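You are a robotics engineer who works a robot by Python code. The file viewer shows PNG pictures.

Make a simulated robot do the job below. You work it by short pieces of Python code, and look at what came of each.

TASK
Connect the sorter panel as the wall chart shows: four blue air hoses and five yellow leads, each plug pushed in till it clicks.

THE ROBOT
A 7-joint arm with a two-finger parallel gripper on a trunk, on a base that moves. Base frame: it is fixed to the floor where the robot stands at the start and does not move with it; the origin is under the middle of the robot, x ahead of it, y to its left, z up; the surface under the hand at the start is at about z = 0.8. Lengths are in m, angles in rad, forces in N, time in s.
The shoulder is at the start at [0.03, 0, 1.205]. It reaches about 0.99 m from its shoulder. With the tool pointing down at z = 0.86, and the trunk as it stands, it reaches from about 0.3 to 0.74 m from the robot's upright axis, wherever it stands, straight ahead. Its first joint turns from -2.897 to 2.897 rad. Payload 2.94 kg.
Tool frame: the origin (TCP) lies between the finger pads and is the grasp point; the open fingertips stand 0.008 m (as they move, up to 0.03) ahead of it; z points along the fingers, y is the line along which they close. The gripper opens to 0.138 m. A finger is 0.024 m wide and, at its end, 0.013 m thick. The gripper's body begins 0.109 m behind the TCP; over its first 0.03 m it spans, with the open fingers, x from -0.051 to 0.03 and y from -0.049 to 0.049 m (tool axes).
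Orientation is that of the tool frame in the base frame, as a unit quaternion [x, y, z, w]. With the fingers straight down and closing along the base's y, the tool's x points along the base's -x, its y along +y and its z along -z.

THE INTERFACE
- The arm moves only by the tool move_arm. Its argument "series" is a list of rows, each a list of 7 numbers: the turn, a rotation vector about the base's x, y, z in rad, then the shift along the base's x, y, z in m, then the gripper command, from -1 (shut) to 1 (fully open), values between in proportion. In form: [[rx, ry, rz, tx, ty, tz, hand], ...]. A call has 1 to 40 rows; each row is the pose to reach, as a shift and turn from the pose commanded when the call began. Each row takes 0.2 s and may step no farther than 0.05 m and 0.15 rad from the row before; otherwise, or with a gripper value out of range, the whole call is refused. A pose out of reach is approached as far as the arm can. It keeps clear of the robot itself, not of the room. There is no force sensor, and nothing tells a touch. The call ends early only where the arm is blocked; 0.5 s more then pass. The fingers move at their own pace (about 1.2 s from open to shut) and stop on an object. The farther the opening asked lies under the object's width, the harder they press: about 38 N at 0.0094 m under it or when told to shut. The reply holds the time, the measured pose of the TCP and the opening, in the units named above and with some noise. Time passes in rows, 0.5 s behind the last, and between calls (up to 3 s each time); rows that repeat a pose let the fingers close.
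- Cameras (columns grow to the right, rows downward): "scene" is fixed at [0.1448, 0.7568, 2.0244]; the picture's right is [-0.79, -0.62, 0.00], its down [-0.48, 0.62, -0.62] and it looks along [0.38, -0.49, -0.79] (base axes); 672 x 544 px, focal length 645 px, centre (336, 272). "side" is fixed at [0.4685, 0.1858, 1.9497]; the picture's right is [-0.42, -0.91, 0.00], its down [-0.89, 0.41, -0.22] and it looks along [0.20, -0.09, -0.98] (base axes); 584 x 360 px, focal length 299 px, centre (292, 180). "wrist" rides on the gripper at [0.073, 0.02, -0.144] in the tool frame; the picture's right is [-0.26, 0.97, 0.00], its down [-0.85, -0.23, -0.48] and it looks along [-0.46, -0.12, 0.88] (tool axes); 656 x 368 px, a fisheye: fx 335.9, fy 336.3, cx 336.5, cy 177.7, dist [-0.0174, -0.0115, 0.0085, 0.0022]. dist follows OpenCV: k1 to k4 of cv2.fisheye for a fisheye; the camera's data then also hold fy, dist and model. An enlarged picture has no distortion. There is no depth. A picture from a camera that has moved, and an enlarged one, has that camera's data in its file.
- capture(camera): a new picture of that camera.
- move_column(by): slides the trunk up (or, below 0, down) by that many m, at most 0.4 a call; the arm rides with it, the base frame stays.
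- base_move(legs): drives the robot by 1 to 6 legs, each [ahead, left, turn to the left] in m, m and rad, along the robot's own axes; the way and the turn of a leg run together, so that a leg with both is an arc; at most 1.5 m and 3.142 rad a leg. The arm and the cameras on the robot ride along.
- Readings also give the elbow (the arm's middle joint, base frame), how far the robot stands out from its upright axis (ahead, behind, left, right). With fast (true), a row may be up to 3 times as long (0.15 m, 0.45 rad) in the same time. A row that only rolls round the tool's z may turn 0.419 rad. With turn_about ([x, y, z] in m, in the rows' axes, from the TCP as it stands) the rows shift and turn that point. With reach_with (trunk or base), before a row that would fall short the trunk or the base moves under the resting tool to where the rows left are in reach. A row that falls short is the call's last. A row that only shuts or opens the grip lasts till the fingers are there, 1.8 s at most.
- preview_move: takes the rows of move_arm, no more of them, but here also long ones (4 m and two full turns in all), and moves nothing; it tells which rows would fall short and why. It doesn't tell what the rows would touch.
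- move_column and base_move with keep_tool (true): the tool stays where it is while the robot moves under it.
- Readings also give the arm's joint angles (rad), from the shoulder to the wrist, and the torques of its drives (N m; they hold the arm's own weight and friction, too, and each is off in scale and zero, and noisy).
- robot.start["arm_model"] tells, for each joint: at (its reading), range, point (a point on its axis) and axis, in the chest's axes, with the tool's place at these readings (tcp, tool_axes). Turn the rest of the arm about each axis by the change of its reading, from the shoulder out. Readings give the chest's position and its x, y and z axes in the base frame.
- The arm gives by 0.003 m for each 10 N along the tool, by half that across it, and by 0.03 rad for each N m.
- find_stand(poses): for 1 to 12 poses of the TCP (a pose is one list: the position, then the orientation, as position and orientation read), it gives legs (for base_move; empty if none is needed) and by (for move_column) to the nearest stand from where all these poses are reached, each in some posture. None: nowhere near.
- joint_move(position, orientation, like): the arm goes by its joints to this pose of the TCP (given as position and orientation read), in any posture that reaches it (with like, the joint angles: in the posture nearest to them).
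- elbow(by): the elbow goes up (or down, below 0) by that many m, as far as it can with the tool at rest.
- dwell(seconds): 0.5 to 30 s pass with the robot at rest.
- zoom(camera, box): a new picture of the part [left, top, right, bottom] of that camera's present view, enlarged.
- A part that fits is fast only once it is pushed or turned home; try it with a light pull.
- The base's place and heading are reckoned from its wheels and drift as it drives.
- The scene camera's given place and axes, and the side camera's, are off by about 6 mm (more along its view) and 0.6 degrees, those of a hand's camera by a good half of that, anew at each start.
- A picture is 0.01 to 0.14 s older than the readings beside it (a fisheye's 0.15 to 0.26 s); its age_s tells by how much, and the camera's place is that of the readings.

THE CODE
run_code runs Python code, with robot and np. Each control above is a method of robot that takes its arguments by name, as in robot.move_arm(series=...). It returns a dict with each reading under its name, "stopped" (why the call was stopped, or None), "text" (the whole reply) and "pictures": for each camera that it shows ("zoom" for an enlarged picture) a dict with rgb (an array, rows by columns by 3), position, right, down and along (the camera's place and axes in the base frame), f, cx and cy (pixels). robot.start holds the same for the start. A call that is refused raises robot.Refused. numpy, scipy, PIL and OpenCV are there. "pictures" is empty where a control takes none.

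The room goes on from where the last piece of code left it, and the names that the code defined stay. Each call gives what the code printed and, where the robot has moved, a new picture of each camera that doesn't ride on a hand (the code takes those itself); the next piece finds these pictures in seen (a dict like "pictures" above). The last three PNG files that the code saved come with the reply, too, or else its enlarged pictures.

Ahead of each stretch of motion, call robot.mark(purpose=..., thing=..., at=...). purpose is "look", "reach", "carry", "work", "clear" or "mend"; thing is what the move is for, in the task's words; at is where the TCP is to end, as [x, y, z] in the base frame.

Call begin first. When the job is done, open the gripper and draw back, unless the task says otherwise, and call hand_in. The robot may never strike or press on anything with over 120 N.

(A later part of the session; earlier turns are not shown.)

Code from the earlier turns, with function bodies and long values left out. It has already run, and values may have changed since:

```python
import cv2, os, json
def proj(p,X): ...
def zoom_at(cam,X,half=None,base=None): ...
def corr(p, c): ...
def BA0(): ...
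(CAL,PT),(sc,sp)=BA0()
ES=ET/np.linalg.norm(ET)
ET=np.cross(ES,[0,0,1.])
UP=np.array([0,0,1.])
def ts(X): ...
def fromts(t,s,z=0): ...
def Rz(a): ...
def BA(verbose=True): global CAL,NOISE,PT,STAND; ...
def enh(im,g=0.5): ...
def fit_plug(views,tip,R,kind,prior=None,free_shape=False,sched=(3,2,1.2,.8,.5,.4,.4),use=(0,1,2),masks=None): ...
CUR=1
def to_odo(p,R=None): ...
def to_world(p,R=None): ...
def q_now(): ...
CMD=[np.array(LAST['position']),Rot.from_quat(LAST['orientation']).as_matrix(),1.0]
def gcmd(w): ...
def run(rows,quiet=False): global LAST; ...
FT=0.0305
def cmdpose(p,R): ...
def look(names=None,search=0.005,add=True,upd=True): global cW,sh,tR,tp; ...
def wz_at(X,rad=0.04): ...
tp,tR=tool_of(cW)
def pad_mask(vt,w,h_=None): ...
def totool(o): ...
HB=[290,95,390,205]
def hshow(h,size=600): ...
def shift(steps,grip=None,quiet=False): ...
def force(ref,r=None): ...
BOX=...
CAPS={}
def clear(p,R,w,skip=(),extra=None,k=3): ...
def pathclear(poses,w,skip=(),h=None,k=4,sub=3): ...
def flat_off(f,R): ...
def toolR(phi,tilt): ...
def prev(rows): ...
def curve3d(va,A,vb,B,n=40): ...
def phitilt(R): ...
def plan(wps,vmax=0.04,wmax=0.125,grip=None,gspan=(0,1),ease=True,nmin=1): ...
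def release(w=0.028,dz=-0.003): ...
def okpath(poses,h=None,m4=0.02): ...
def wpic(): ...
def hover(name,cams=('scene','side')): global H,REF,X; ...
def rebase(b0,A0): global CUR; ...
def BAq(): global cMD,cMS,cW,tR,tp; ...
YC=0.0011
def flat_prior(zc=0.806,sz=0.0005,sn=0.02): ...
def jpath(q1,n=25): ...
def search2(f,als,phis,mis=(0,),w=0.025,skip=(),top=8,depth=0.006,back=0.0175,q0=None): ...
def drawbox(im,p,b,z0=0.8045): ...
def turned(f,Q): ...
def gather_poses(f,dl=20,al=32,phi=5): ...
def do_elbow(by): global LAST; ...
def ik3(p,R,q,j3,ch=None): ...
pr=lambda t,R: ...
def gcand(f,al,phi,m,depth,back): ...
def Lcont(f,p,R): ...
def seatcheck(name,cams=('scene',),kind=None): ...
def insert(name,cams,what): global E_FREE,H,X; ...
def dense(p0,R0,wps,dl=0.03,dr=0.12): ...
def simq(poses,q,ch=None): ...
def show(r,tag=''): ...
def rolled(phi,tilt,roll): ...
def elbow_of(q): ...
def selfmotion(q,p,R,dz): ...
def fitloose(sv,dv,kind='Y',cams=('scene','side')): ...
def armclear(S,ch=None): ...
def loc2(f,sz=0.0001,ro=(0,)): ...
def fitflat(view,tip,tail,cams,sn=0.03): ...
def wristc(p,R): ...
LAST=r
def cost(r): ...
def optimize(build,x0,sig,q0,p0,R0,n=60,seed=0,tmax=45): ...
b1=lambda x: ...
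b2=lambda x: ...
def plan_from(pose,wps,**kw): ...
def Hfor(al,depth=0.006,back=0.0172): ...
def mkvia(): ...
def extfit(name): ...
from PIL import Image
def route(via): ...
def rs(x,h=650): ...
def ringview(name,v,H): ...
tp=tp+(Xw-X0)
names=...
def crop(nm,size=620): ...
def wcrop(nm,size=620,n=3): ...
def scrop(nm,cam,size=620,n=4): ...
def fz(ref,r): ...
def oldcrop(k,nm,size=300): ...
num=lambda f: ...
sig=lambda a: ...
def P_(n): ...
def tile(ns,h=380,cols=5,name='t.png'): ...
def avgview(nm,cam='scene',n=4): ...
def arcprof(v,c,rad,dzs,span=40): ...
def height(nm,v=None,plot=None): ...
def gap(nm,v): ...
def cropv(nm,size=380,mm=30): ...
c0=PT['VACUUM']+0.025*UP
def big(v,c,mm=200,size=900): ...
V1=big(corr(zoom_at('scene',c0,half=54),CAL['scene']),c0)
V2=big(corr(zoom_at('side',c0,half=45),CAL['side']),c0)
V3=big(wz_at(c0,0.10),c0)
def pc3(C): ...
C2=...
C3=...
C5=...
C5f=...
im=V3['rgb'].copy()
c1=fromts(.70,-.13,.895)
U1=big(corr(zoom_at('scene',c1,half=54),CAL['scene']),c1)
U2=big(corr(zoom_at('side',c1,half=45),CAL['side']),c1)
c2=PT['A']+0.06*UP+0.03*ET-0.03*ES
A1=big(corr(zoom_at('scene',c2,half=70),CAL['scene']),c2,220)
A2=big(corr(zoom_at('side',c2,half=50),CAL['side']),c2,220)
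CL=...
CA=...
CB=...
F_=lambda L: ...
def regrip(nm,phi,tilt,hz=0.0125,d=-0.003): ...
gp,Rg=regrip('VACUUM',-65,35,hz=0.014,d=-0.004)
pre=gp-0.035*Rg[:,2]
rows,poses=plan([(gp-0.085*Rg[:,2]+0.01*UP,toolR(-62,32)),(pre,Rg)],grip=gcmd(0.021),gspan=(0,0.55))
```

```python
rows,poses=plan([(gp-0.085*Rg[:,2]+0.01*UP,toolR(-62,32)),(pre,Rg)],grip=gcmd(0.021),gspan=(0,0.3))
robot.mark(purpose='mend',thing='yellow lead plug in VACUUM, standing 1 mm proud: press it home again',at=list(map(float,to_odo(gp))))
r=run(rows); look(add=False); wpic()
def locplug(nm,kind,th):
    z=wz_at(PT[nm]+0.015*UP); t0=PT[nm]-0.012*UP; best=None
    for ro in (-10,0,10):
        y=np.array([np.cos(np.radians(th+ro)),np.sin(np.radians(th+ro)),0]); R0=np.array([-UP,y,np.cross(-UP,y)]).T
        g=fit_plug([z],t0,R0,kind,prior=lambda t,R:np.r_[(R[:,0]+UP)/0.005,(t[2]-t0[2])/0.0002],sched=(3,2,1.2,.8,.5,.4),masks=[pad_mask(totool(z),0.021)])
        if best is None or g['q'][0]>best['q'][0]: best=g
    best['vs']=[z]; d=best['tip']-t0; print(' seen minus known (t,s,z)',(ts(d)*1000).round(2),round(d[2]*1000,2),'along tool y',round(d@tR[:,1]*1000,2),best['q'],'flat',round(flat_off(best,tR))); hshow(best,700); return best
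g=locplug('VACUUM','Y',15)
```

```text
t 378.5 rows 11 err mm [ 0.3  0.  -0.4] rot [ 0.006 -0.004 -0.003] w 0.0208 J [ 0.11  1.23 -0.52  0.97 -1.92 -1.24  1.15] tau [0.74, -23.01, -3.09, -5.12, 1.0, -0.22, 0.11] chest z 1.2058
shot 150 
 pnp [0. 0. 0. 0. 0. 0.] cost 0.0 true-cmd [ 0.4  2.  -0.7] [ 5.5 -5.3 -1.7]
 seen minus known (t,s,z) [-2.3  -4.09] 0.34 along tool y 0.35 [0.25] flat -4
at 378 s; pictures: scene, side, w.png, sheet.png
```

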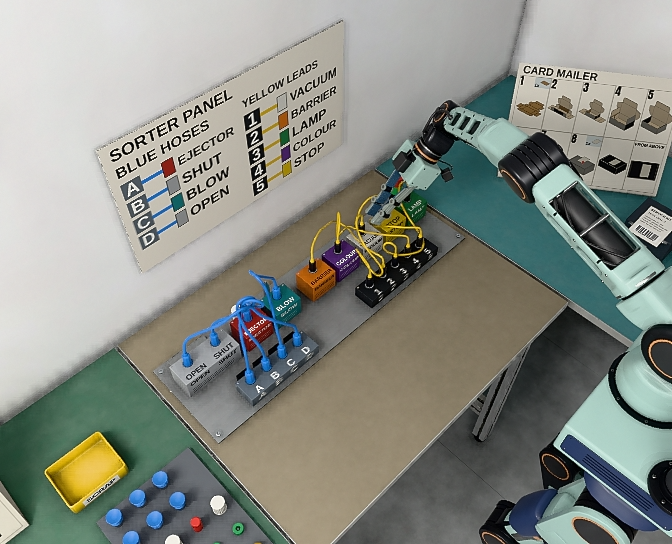

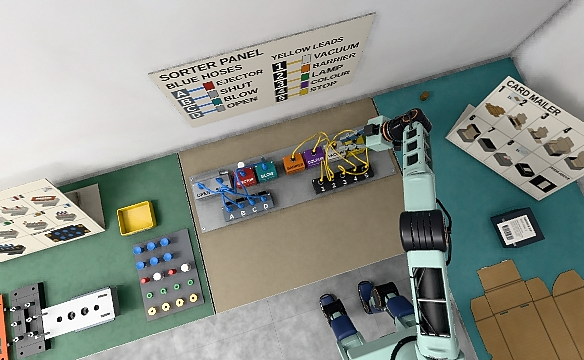

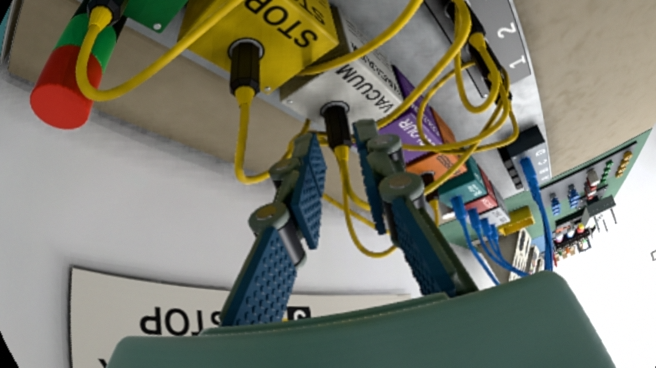

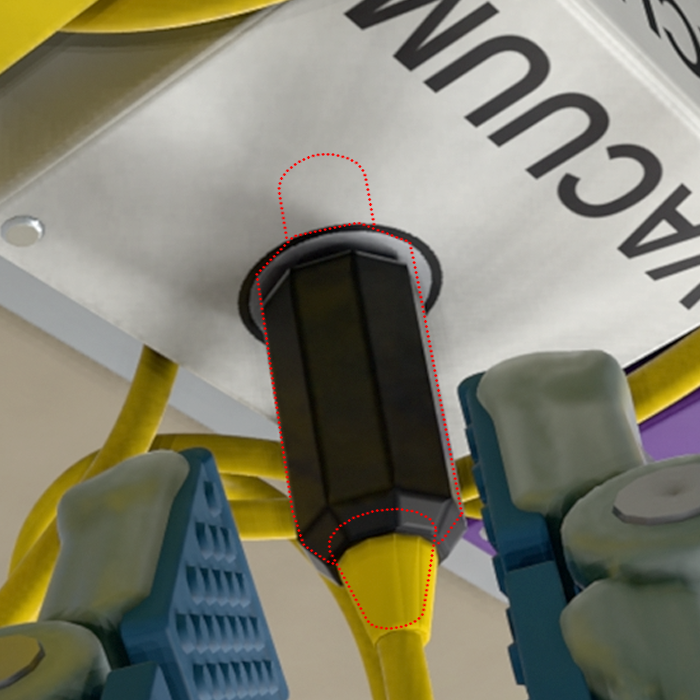

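```python
def locplug(nm,kind,th):
    z=wz_at(PT[nm]+0.015*UP); t0=PT[nm]-0.012*UP; best=None; L=phitilt(tR)[2]
    for ro in (-8,0,8):
      for dl in (-0.002,0,0.002):
        y=np.array([np.cos(np.radians(th+ro)),np.sin(np.radians(th+ro)),0]); R0=np.array([-UP,y,np.cross(-UP,y)]).T
        g=fit_plug([z],t0+dl*L,R0,kind,prior=lambda t,R:np.r_[(R[:,0]+UP)/0.005,(t[2]-t0[2])/0.0001],sched=(1.2,.8,.5,.4,.3),masks=[pad_mask(totool(z),0.021)])
        if best is None or g['q'][0]>best['q'][0]: best=g
    best['vs']=[z]; d=best['tip']-t0; print(' seen minus known (t,s,z)',(ts(d)*1000).round(2),round(d[2]*1000,2),'along tool y',round(d@tR[:,1]*1000,2),'along L',round(d@L*1000,2),best['q'],'flat',round(flat_off(best,tR))); hshow(best,700); return best
g=locplug('VACUUM','Y',15)
```

```text
seen minus known (t,s,z) [0.7  0.17] -0.01 along tool y -0.56 along L -0.46 [0.41] flat 4
at 378 s; pictures: sheet.png
```

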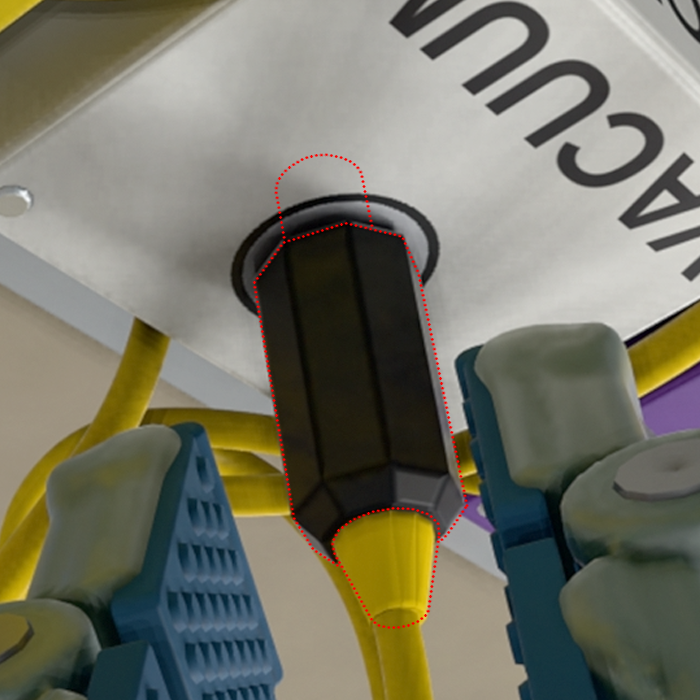

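```python
dlt=(g['tip']-(PT['VACUUM']-0.012*UP))*[1,1,0]
rows,poses=plan([cmdpose(gp+dlt,Rg)],vmax=0.022); r=run(rows); REF=LAST
look(add=False); g=locplug('VACUUM','Y',15)
print('plug tip in tool',(tR.T@(g['tip']-tp)*1000).round(1))
a=big(corr(zoom_at('scene',c0,half=54),CAL['scene']),c0,120,800)['rgb']; b=big(corr(zoom_at('side',c0,half=45),CAL['side']),c0,120,800)['rgb']; Image.fromarray(np.hstack([a,b])).save('u.png')
```

```text
t 379.6 rows 4 err mm [-0.2  1.5  3.4] rot [ 0.007 -0.002 -0.003] w 0.0208 J [ 0.09  1.3  -0.51  0.91 -1.92 -1.21  1.18] tau [0.8, -23.26, -3.29, -5.44, 1.01, -0.22, -0.05] chest z 1.2058
shot 151 
 pnp [0. 0. 0. 0. 0. 0.] cost 0.0 true-cmd [2.7 2.9 1.5] [ 6.8 -2.6 -4.3]
 seen minus known (t,s,z) [2.23 2.09] 0.02 along tool y -1.13 along L -2.84 [0.31] flat 4
plug tip in tool [12.5  1.9 56.1]
at 380 s; pictures: scene, side, sheet.png, u.png
```

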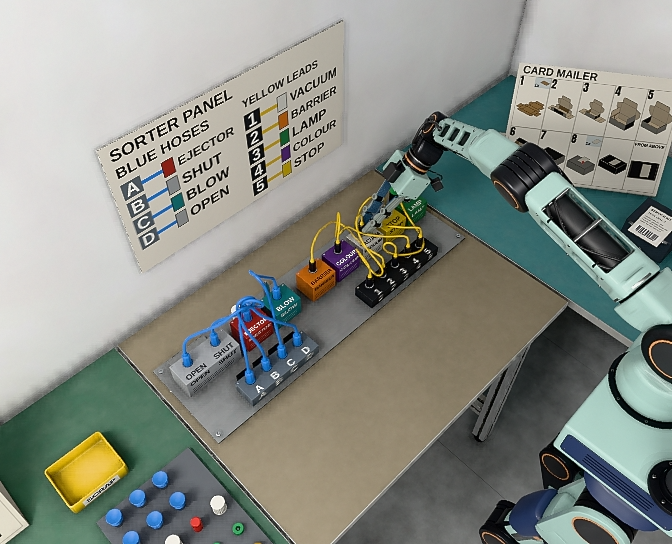

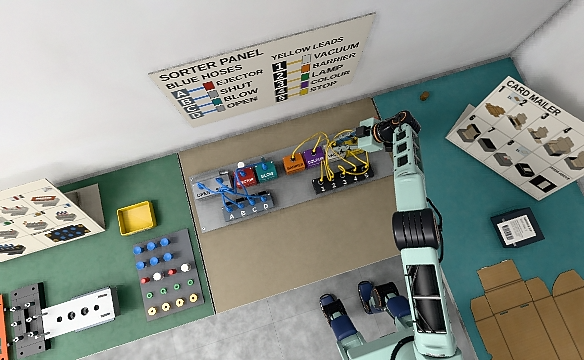

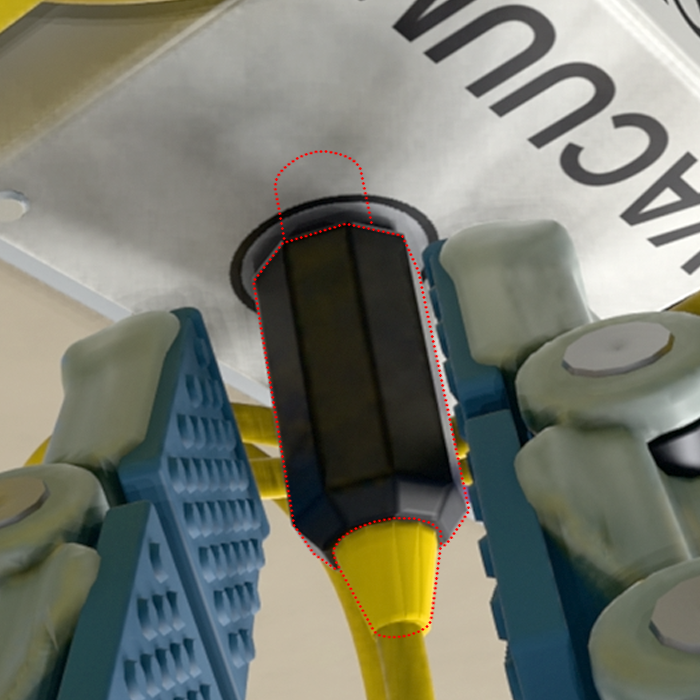

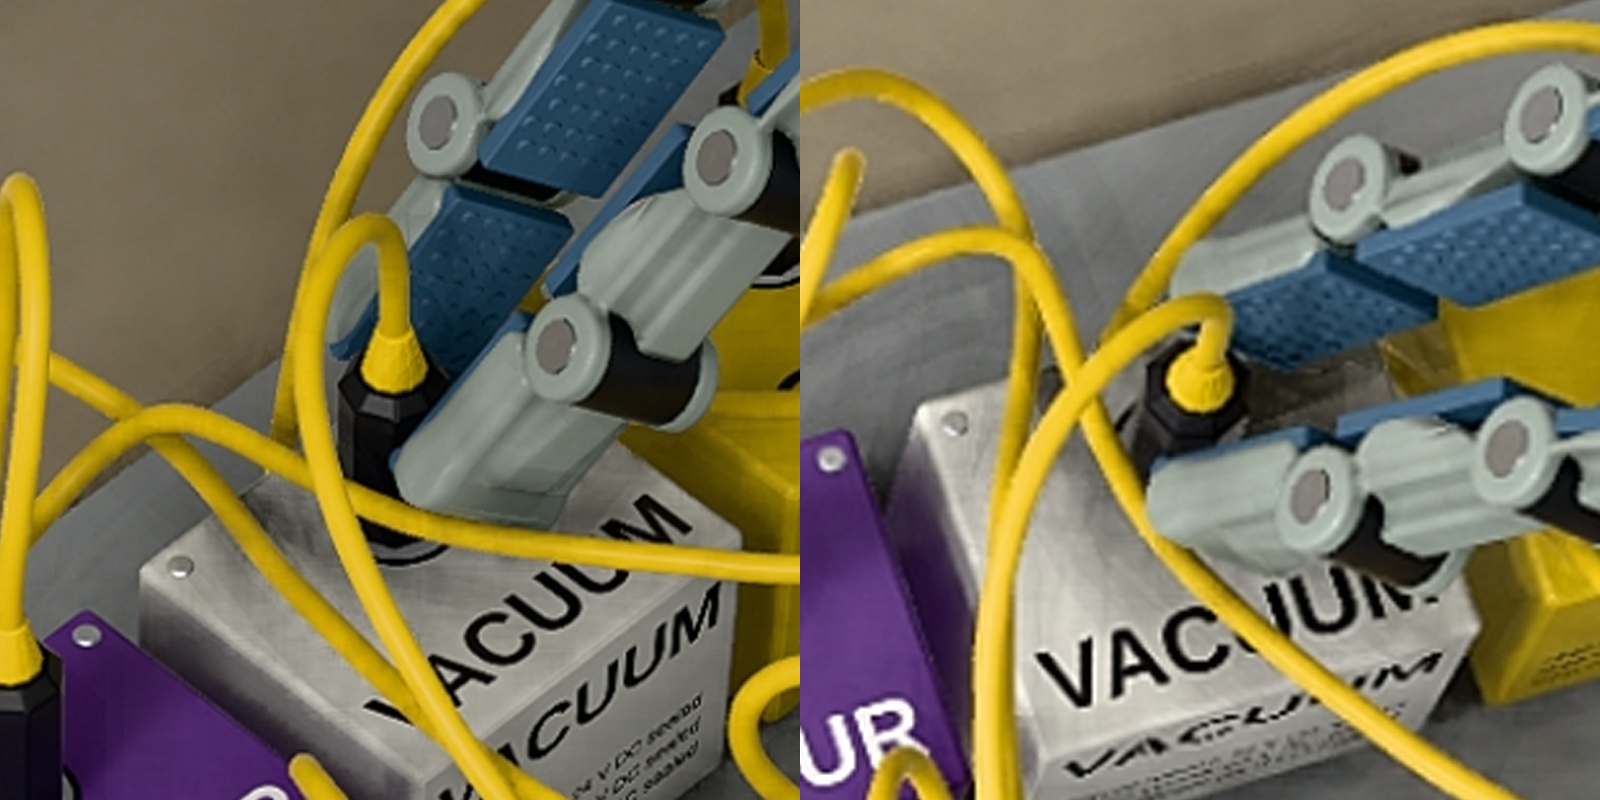

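```python
def grip_press(nm,adv,over):
    Q=Rz(-STAND[CUR][2]); a=Q@adv; row=lambda d,g_:[0,0,0,*map(float,a-d*UP),g_]
    robot.mark(purpose='work',thing='press the plug in socket %s home'%nm,at=list(map(float,CMD[0]+a-over*UP)))
    return run([row(0,CMD[2]),row(0,-1.0)]+[row(over*x,-1.0) for x in (0.3,0.6,0.85,1.0)])
def plugview(nm,name='o.png',size=760):
    z=robot.zoom(camera='wrist',box=HB)['pictures']['zoom']['rgb']; v=avgview(nm,n=2); zr=height(nm,v)[0]; g_=gap(nm,v); print(' scene gap',round(g_[0]-zr+(1.4 if names.index(nm)<8 else -0.2),2),np.round(g_,1))
    Image.fromarray(np.hstack([rs(enh(z,0.7),size),rs(enh(v['rgb'].astype(np.uint8),0.8),size)])).save(name)
r=grip_press('VACUUM',0.003*tR[:,2]+0.0006*tR[:,1],0.0125); F=force(REF); plugview('VACUUM')
```

```text
t 381.3 rows 6 err mm [ 0.8  1.  14.6] rot [ 0.02  -0.013 -0.   ] w 0.016 J [ 0.1   1.31 -0.5   0.9  -1.9  -1.21  1.17] tau [0.97, -11.14, -3.54, -1.74, -1.16, 1.57, -0.1] chest z 1.2053
 force on hand t,s,z [-3.  -0.1 17.5]
 scene gap -0.3 [-0.3 15.  11.3]
at 381 s; pictures: scene, side, o.png
```

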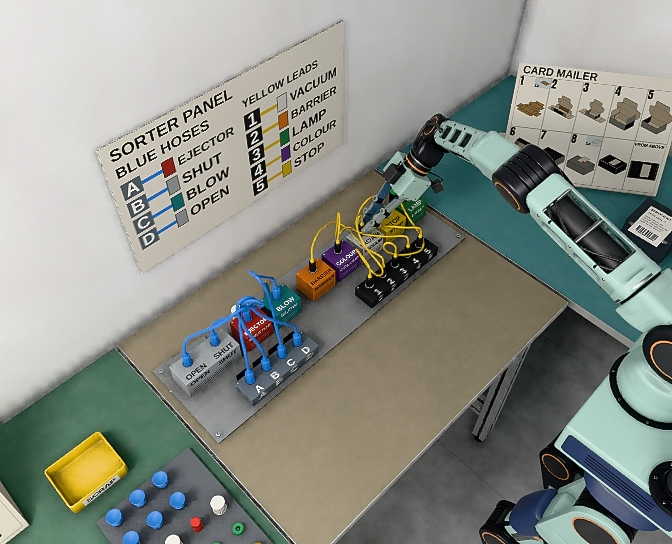

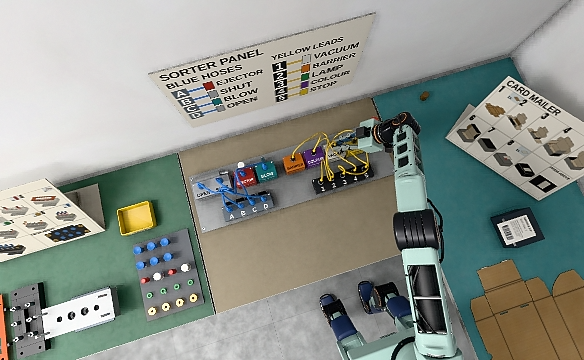

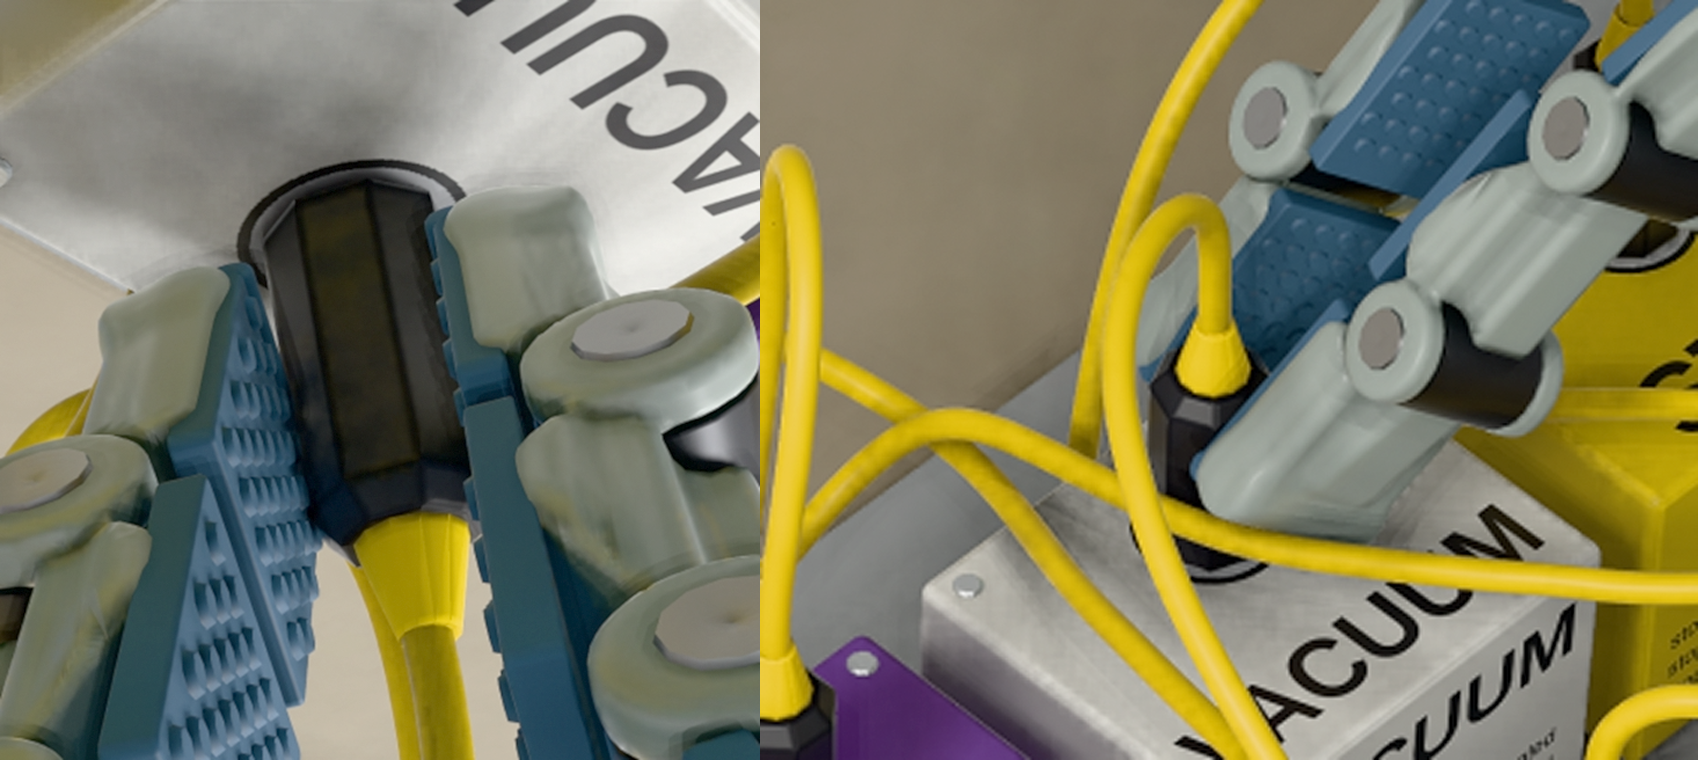

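```python
robot.mark(purpose='work',thing='light pull on the plug in socket VACUUM',at=list(map(float,CMD[0]+0.0143*UP)))
shift([0.009*UP,0.0143*UP]); F=force(REF); plugview('VACUUM')
```

```text
t 382.5 rows 2 err mm [0.4 0.6 0.5] rot [ 0.007 -0.    -0.004] w 0.016 J [ 0.09  1.3  -0.51  0.91 -1.91 -1.21  1.18] tau [3.07, -26.98, -4.76, -7.26, 1.53, -0.51, 0.06] chest z 1.2054
 force on hand t,s,z [ 1.3  2.6 -7.1]
 scene gap -0.05 [-0.1 15.  10.7]
at 383 s; pictures: scene, side, o.png
```

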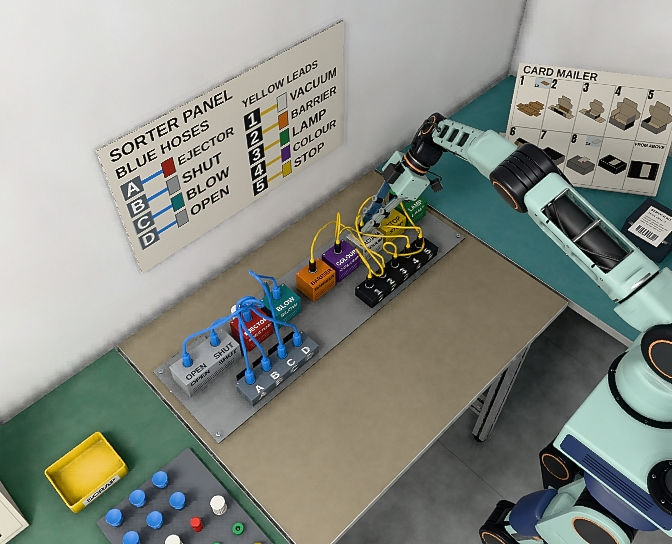

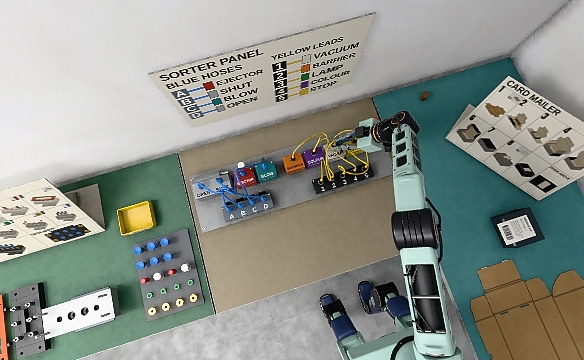

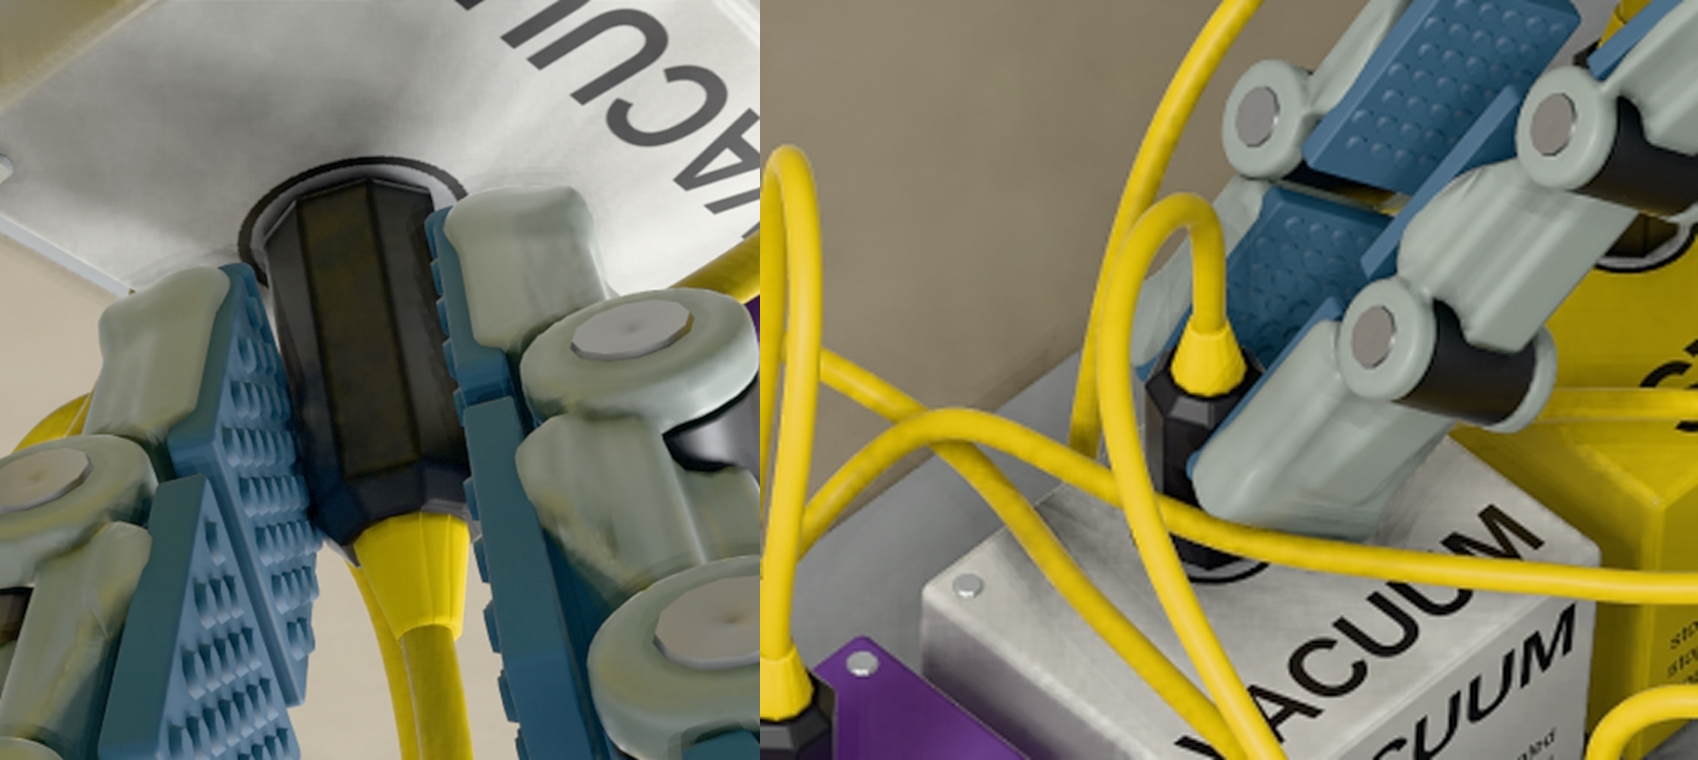

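```python
r=release(0.022,dz=-0.003); print(r['width']); plugview('VACUUM')
pc,Rc=to_world(CMD[0],CMD[1])
gpA,RgA=regrip('A',7.6,42,hz=0.0135,d=-0.001); print(clear(gpA,RgA,0.023,skip=('PA',),k=6))
preA=gpA-0.03*RgA[:,2]
wps=[(pc-0.05*Rc[:,2],Rc),(fromts(.62,-.03,1.0),toolR(-45,35)),(fromts(.53,.25,.96),toolR(-10,42)),(gpA-0.085*RgA[:,2],RgA),(preA,RgA)]
rows,poses=plan(wps,grip=gcmd(0.023),gspan=(0.4,0.6)); pathclear(poses,0.023,skip=('PVACUUM','PA'),k=8)
ok=okpath(poses+[(gpA,RgA),(gpA-0.013*UP,RgA)]); ok2=prev(rows); armclear(simq(poses+[(gpA,RgA)],q_now())['S'])
```

```text
0.0217
 scene gap 0.75 [-0.2 15.   2.7]
[(6.4, 'MA', 'finger'), (10.6, 'cA', 'finger'), (10.6, 'PB', 'finger'), (17.9, 'cB', 'finger'), (24.4, 'valves', 'finger'), (36.3, 'plate', 'finger')]
 clear [(-1.5, 'd2', 'finger', 0), (6.4, 'd5', 'knuckle', 0), (9.7, 'VACUUM', 'finger', 0), (9.9, 'd3', 'finger', 1), (14.5, 'cA', 'finger', 20), (18.1, 'd1', 'finger', 0), (20.9, 'PB', 'finger', 20), (22.2, 'PSTOP', 'knuckle', 0)]
 rows 23 end J [-1.31  1.41 -0.88  1.28  0.43  0.36  0.96] margin [1.39 0.65 1.65 0.3  0.94 0.79 1.83] err 0.0 max step 0.3
 preview: every row is in reach
 arm clear (0.148, 'd4L', 0) elbow [0.15 0.36] 1.25
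at 384 s; pictures: scene, side, o.png
```

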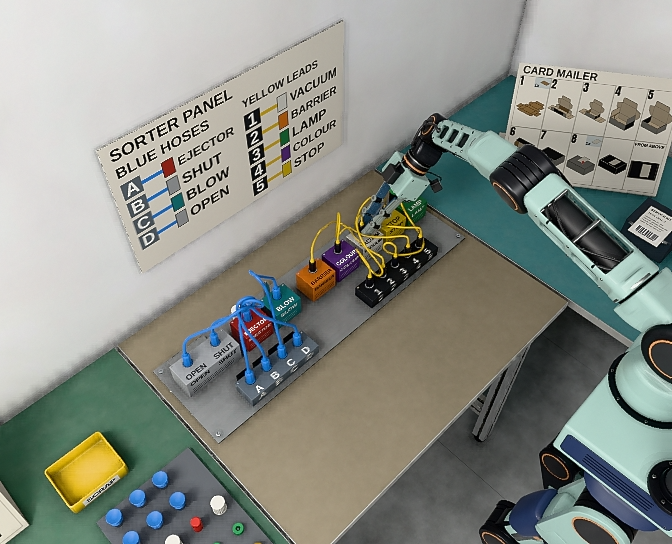

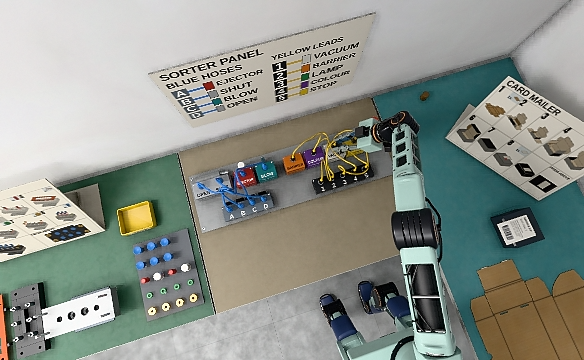

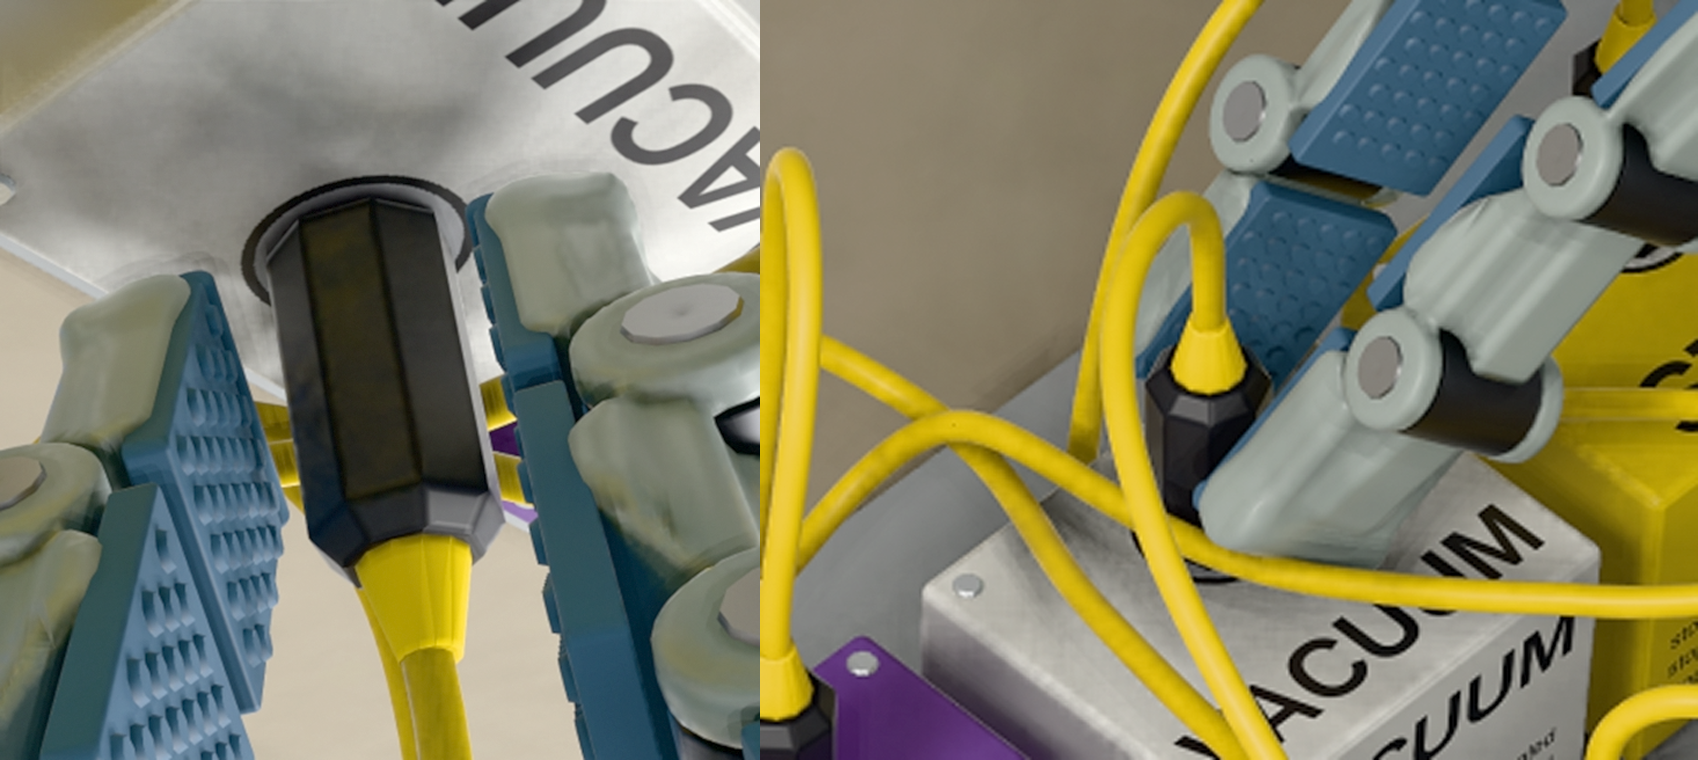

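```python
robot.mark(purpose='mend',thing='blue hose plug in A, standing 1 mm proud: press it home again',at=list(map(float,to_odo(gpA))))
r=run(rows); look(add=False); wpic(); g=locplug('A','H',30)
v=avgview('VACUUM'); print('VACUUM',np.round(gap('VACUUM',v),2),round(height('VACUUM',v)[0],2))
```

```text
t 388.5 rows 21 err mm [ 0.4 -0.   2.6] rot [-0.002 -0.006 -0.001] w 0.0217 J [-1.36  1.3  -0.86  1.38  0.31  0.37  1.03] tau [1.47, -19.75, -8.91, -2.38, -0.27, -0.61, -0.03] chest z 1.2068
shot 152 
 pnp [0. 0. 0. 0. 0. 0.] cost 0.0 true-cmd [1.7 0.6 1.3] [-3.2 -4.1 -3.6]
 seen minus known (t,s,z) [2.05 0.26] -0.07 along tool y 0.54 along L -2.0 [0.34] flat 5
VACUUM [ 0.2  15.    8.53] -0.25
at 388 s; pictures: scene, side, w.png, sheet.png
```

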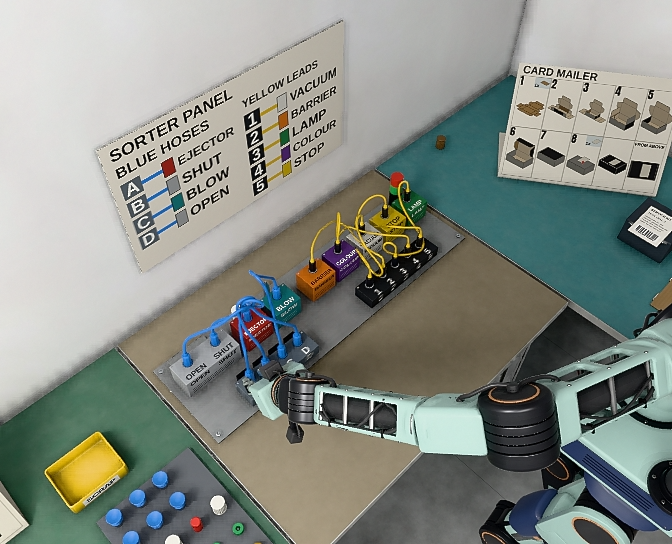

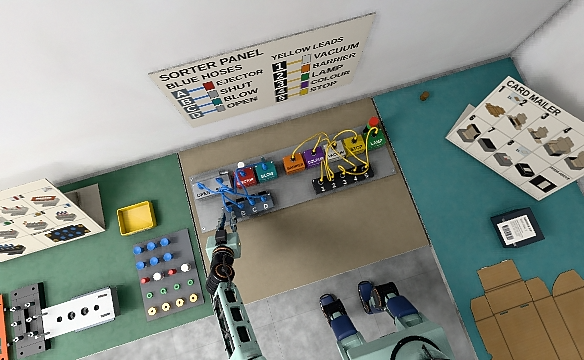

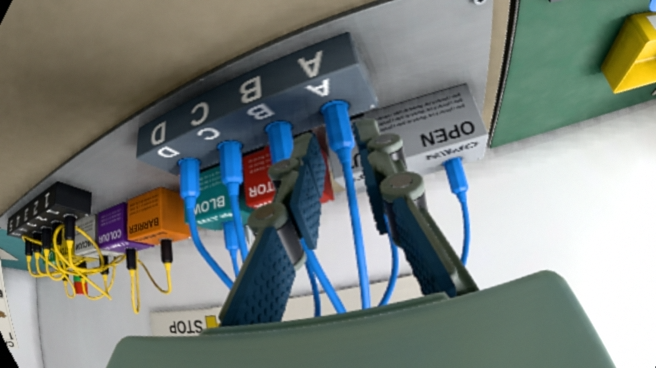

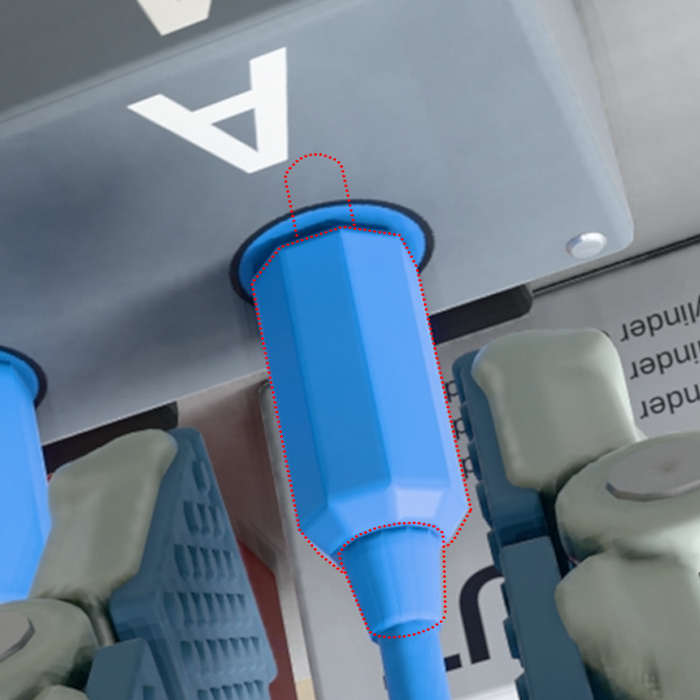

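```python
dlt=(g['tip']-(PT['A']-0.012*UP))*[1,1,0]
rows,poses=plan([cmdpose(gpA+dlt,RgA)],vmax=0.022); r=run(rows); REF=LAST
look(add=False); g=locplug('A','H',30)
tt=tR.T@(g['tip']-tp); n_=tR.T@(-UP); print('plug tip in tool',(tt*1000).round(1),'front gap',round(((tt-np.array([.012,0,FT]))@n_-0.013)*1000,1),'axis covered from',round((tt[2]-FT)/n_[2]*1000,1),'to',round((tt[0]+.012)/n_[0]*1000,1))
```

```text
t 389.7 rows 4 err mm [-0.5  1.   1.7] rot [ 0.    -0.008 -0.002] w 0.0217 J [-1.3   1.35 -0.84  1.31  0.31  0.35  1.03] tau [0.74, -20.75, -8.59, -2.64, -0.41, -0.59, -0.03] chest z 1.2068
shot 153 
 pnp [0. 0. 0. 0. 0. 0.] cost 0.0 true-cmd [0.7 0.4 0.7] [-2.1 -7.9 -2.4]
 seen minus known (t,s,z) [ 1.4  -0.51] -0.1 along tool y -0.32 along L -1.45 [0.36] flat 8
plug tip in tool [15.9  0.6 49.9] front gap 4.0 axis covered from 26.2 to 41.5
at 390 s; pictures: scene, side, sheet.png
```

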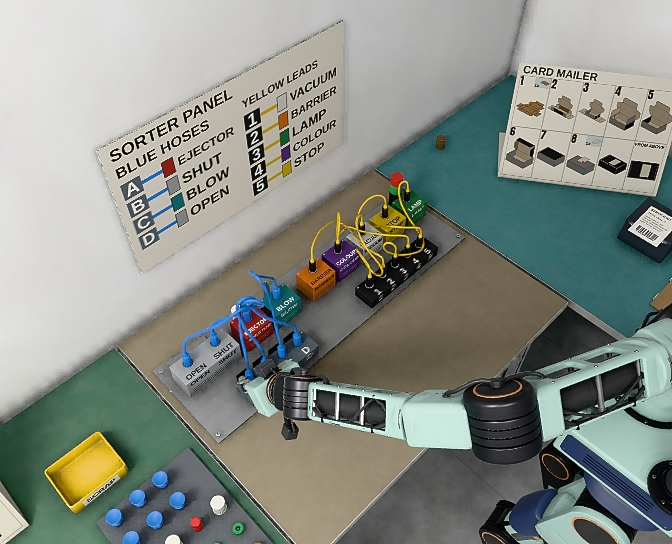

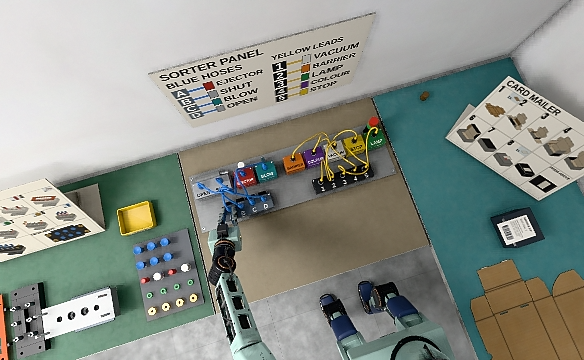

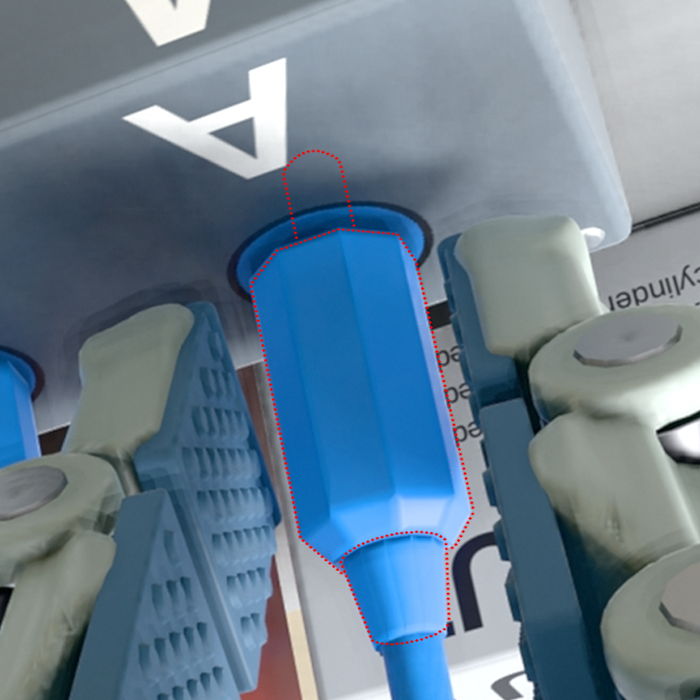

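```python
Z0=robot.zoom(camera='wrist',box=HB)['pictures']['zoom']['rgb']
r=grip_press('A',-0.0004*tR[:,1],0.0125); F=force(REF)
Z1=robot.zoom(camera='wrist',box=HB)['pictures']['zoom']['rgb']
Image.fromarray(np.hstack([rs(enh(Z0,0.7),900),rs(enh(Z1,0.7),900)])).save('o.png')
```

```text
t 391.5 rows 6 err mm [-1.3 -0.3 14.3] rot [-0.004 -0.029  0.001] w 0.0158 J [-1.31  1.37 -0.85  1.31  0.32  0.34  1.05] tau [0.37, -11.39, -0.85, -0.87, 0.92, 0.24, 0.06] chest z 1.2071
 force on hand t,s,z [-3.5 -2.8 19. ]
at 392 s; pictures: scene, side, o.png
```

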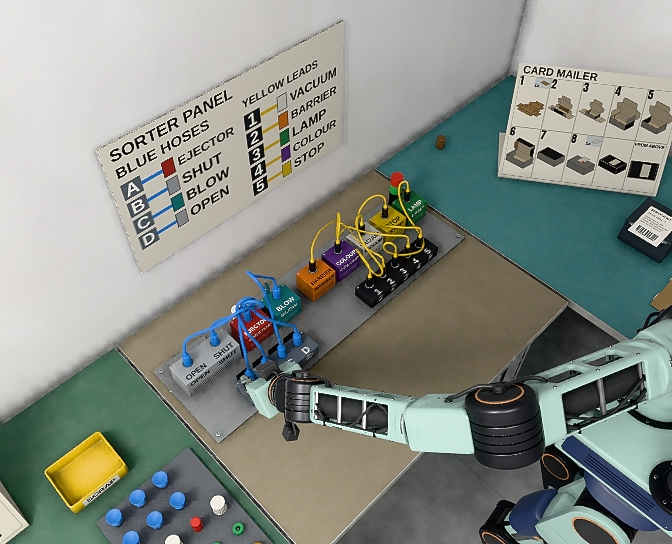

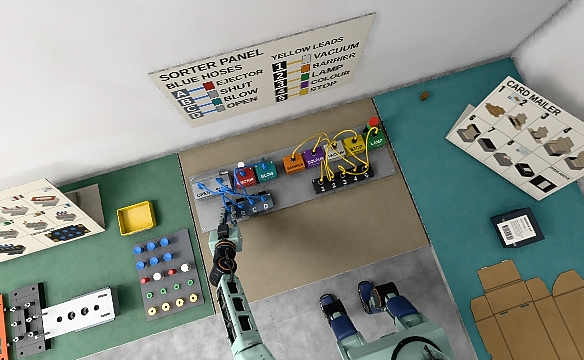

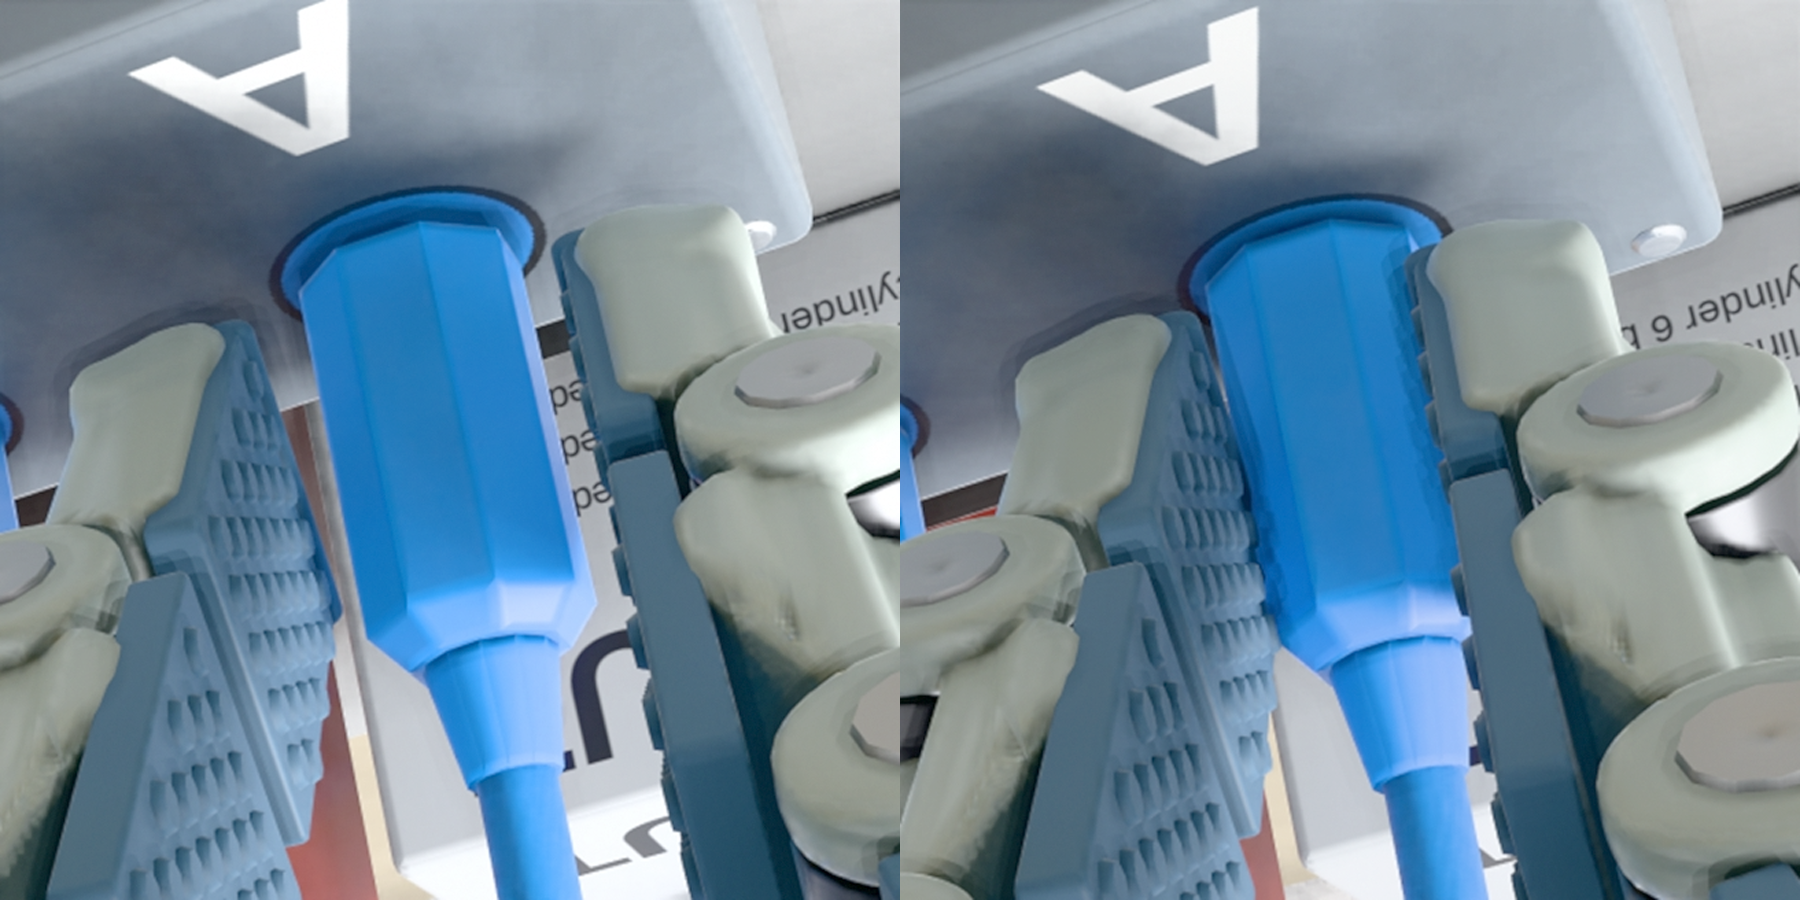

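```python
robot.mark(purpose='work',thing='light pull on the plug in socket A',at=list(map(float,CMD[0]+0.0138*UP)))
shift([0.009*UP,0.0138*UP]); F=force(REF)
Z2=robot.zoom(camera='wrist',box=HB)['pictures']['zoom']['rgb']
cr=lambda Z:cv2.resize(enh(Z,0.7)[90:290,170:470],None,fx=3,fy=3,interpolation=cv2.INTER_CUBIC)
Image.fromarray(np.vstack([np.hstack([cr(Z0),cr(Z1)]),np.hstack([cr(Z2),cr(P_(320))])])).save('o.png')
```

```text
t 392.7 rows 2 err mm [ 0.9 -0.4  0.5] rot [ 0.001 -0.006 -0.003] w 0.0158 J [-1.3   1.34 -0.83  1.32  0.31  0.35  1.02] tau [3.22, -23.24, -12.24, -3.13, -0.95, -0.66, -0.03] chest z 1.2054
 force on hand t,s,z [-1.   2.4 -5.9]
at 393 s; pictures: scene, side, o.png
```

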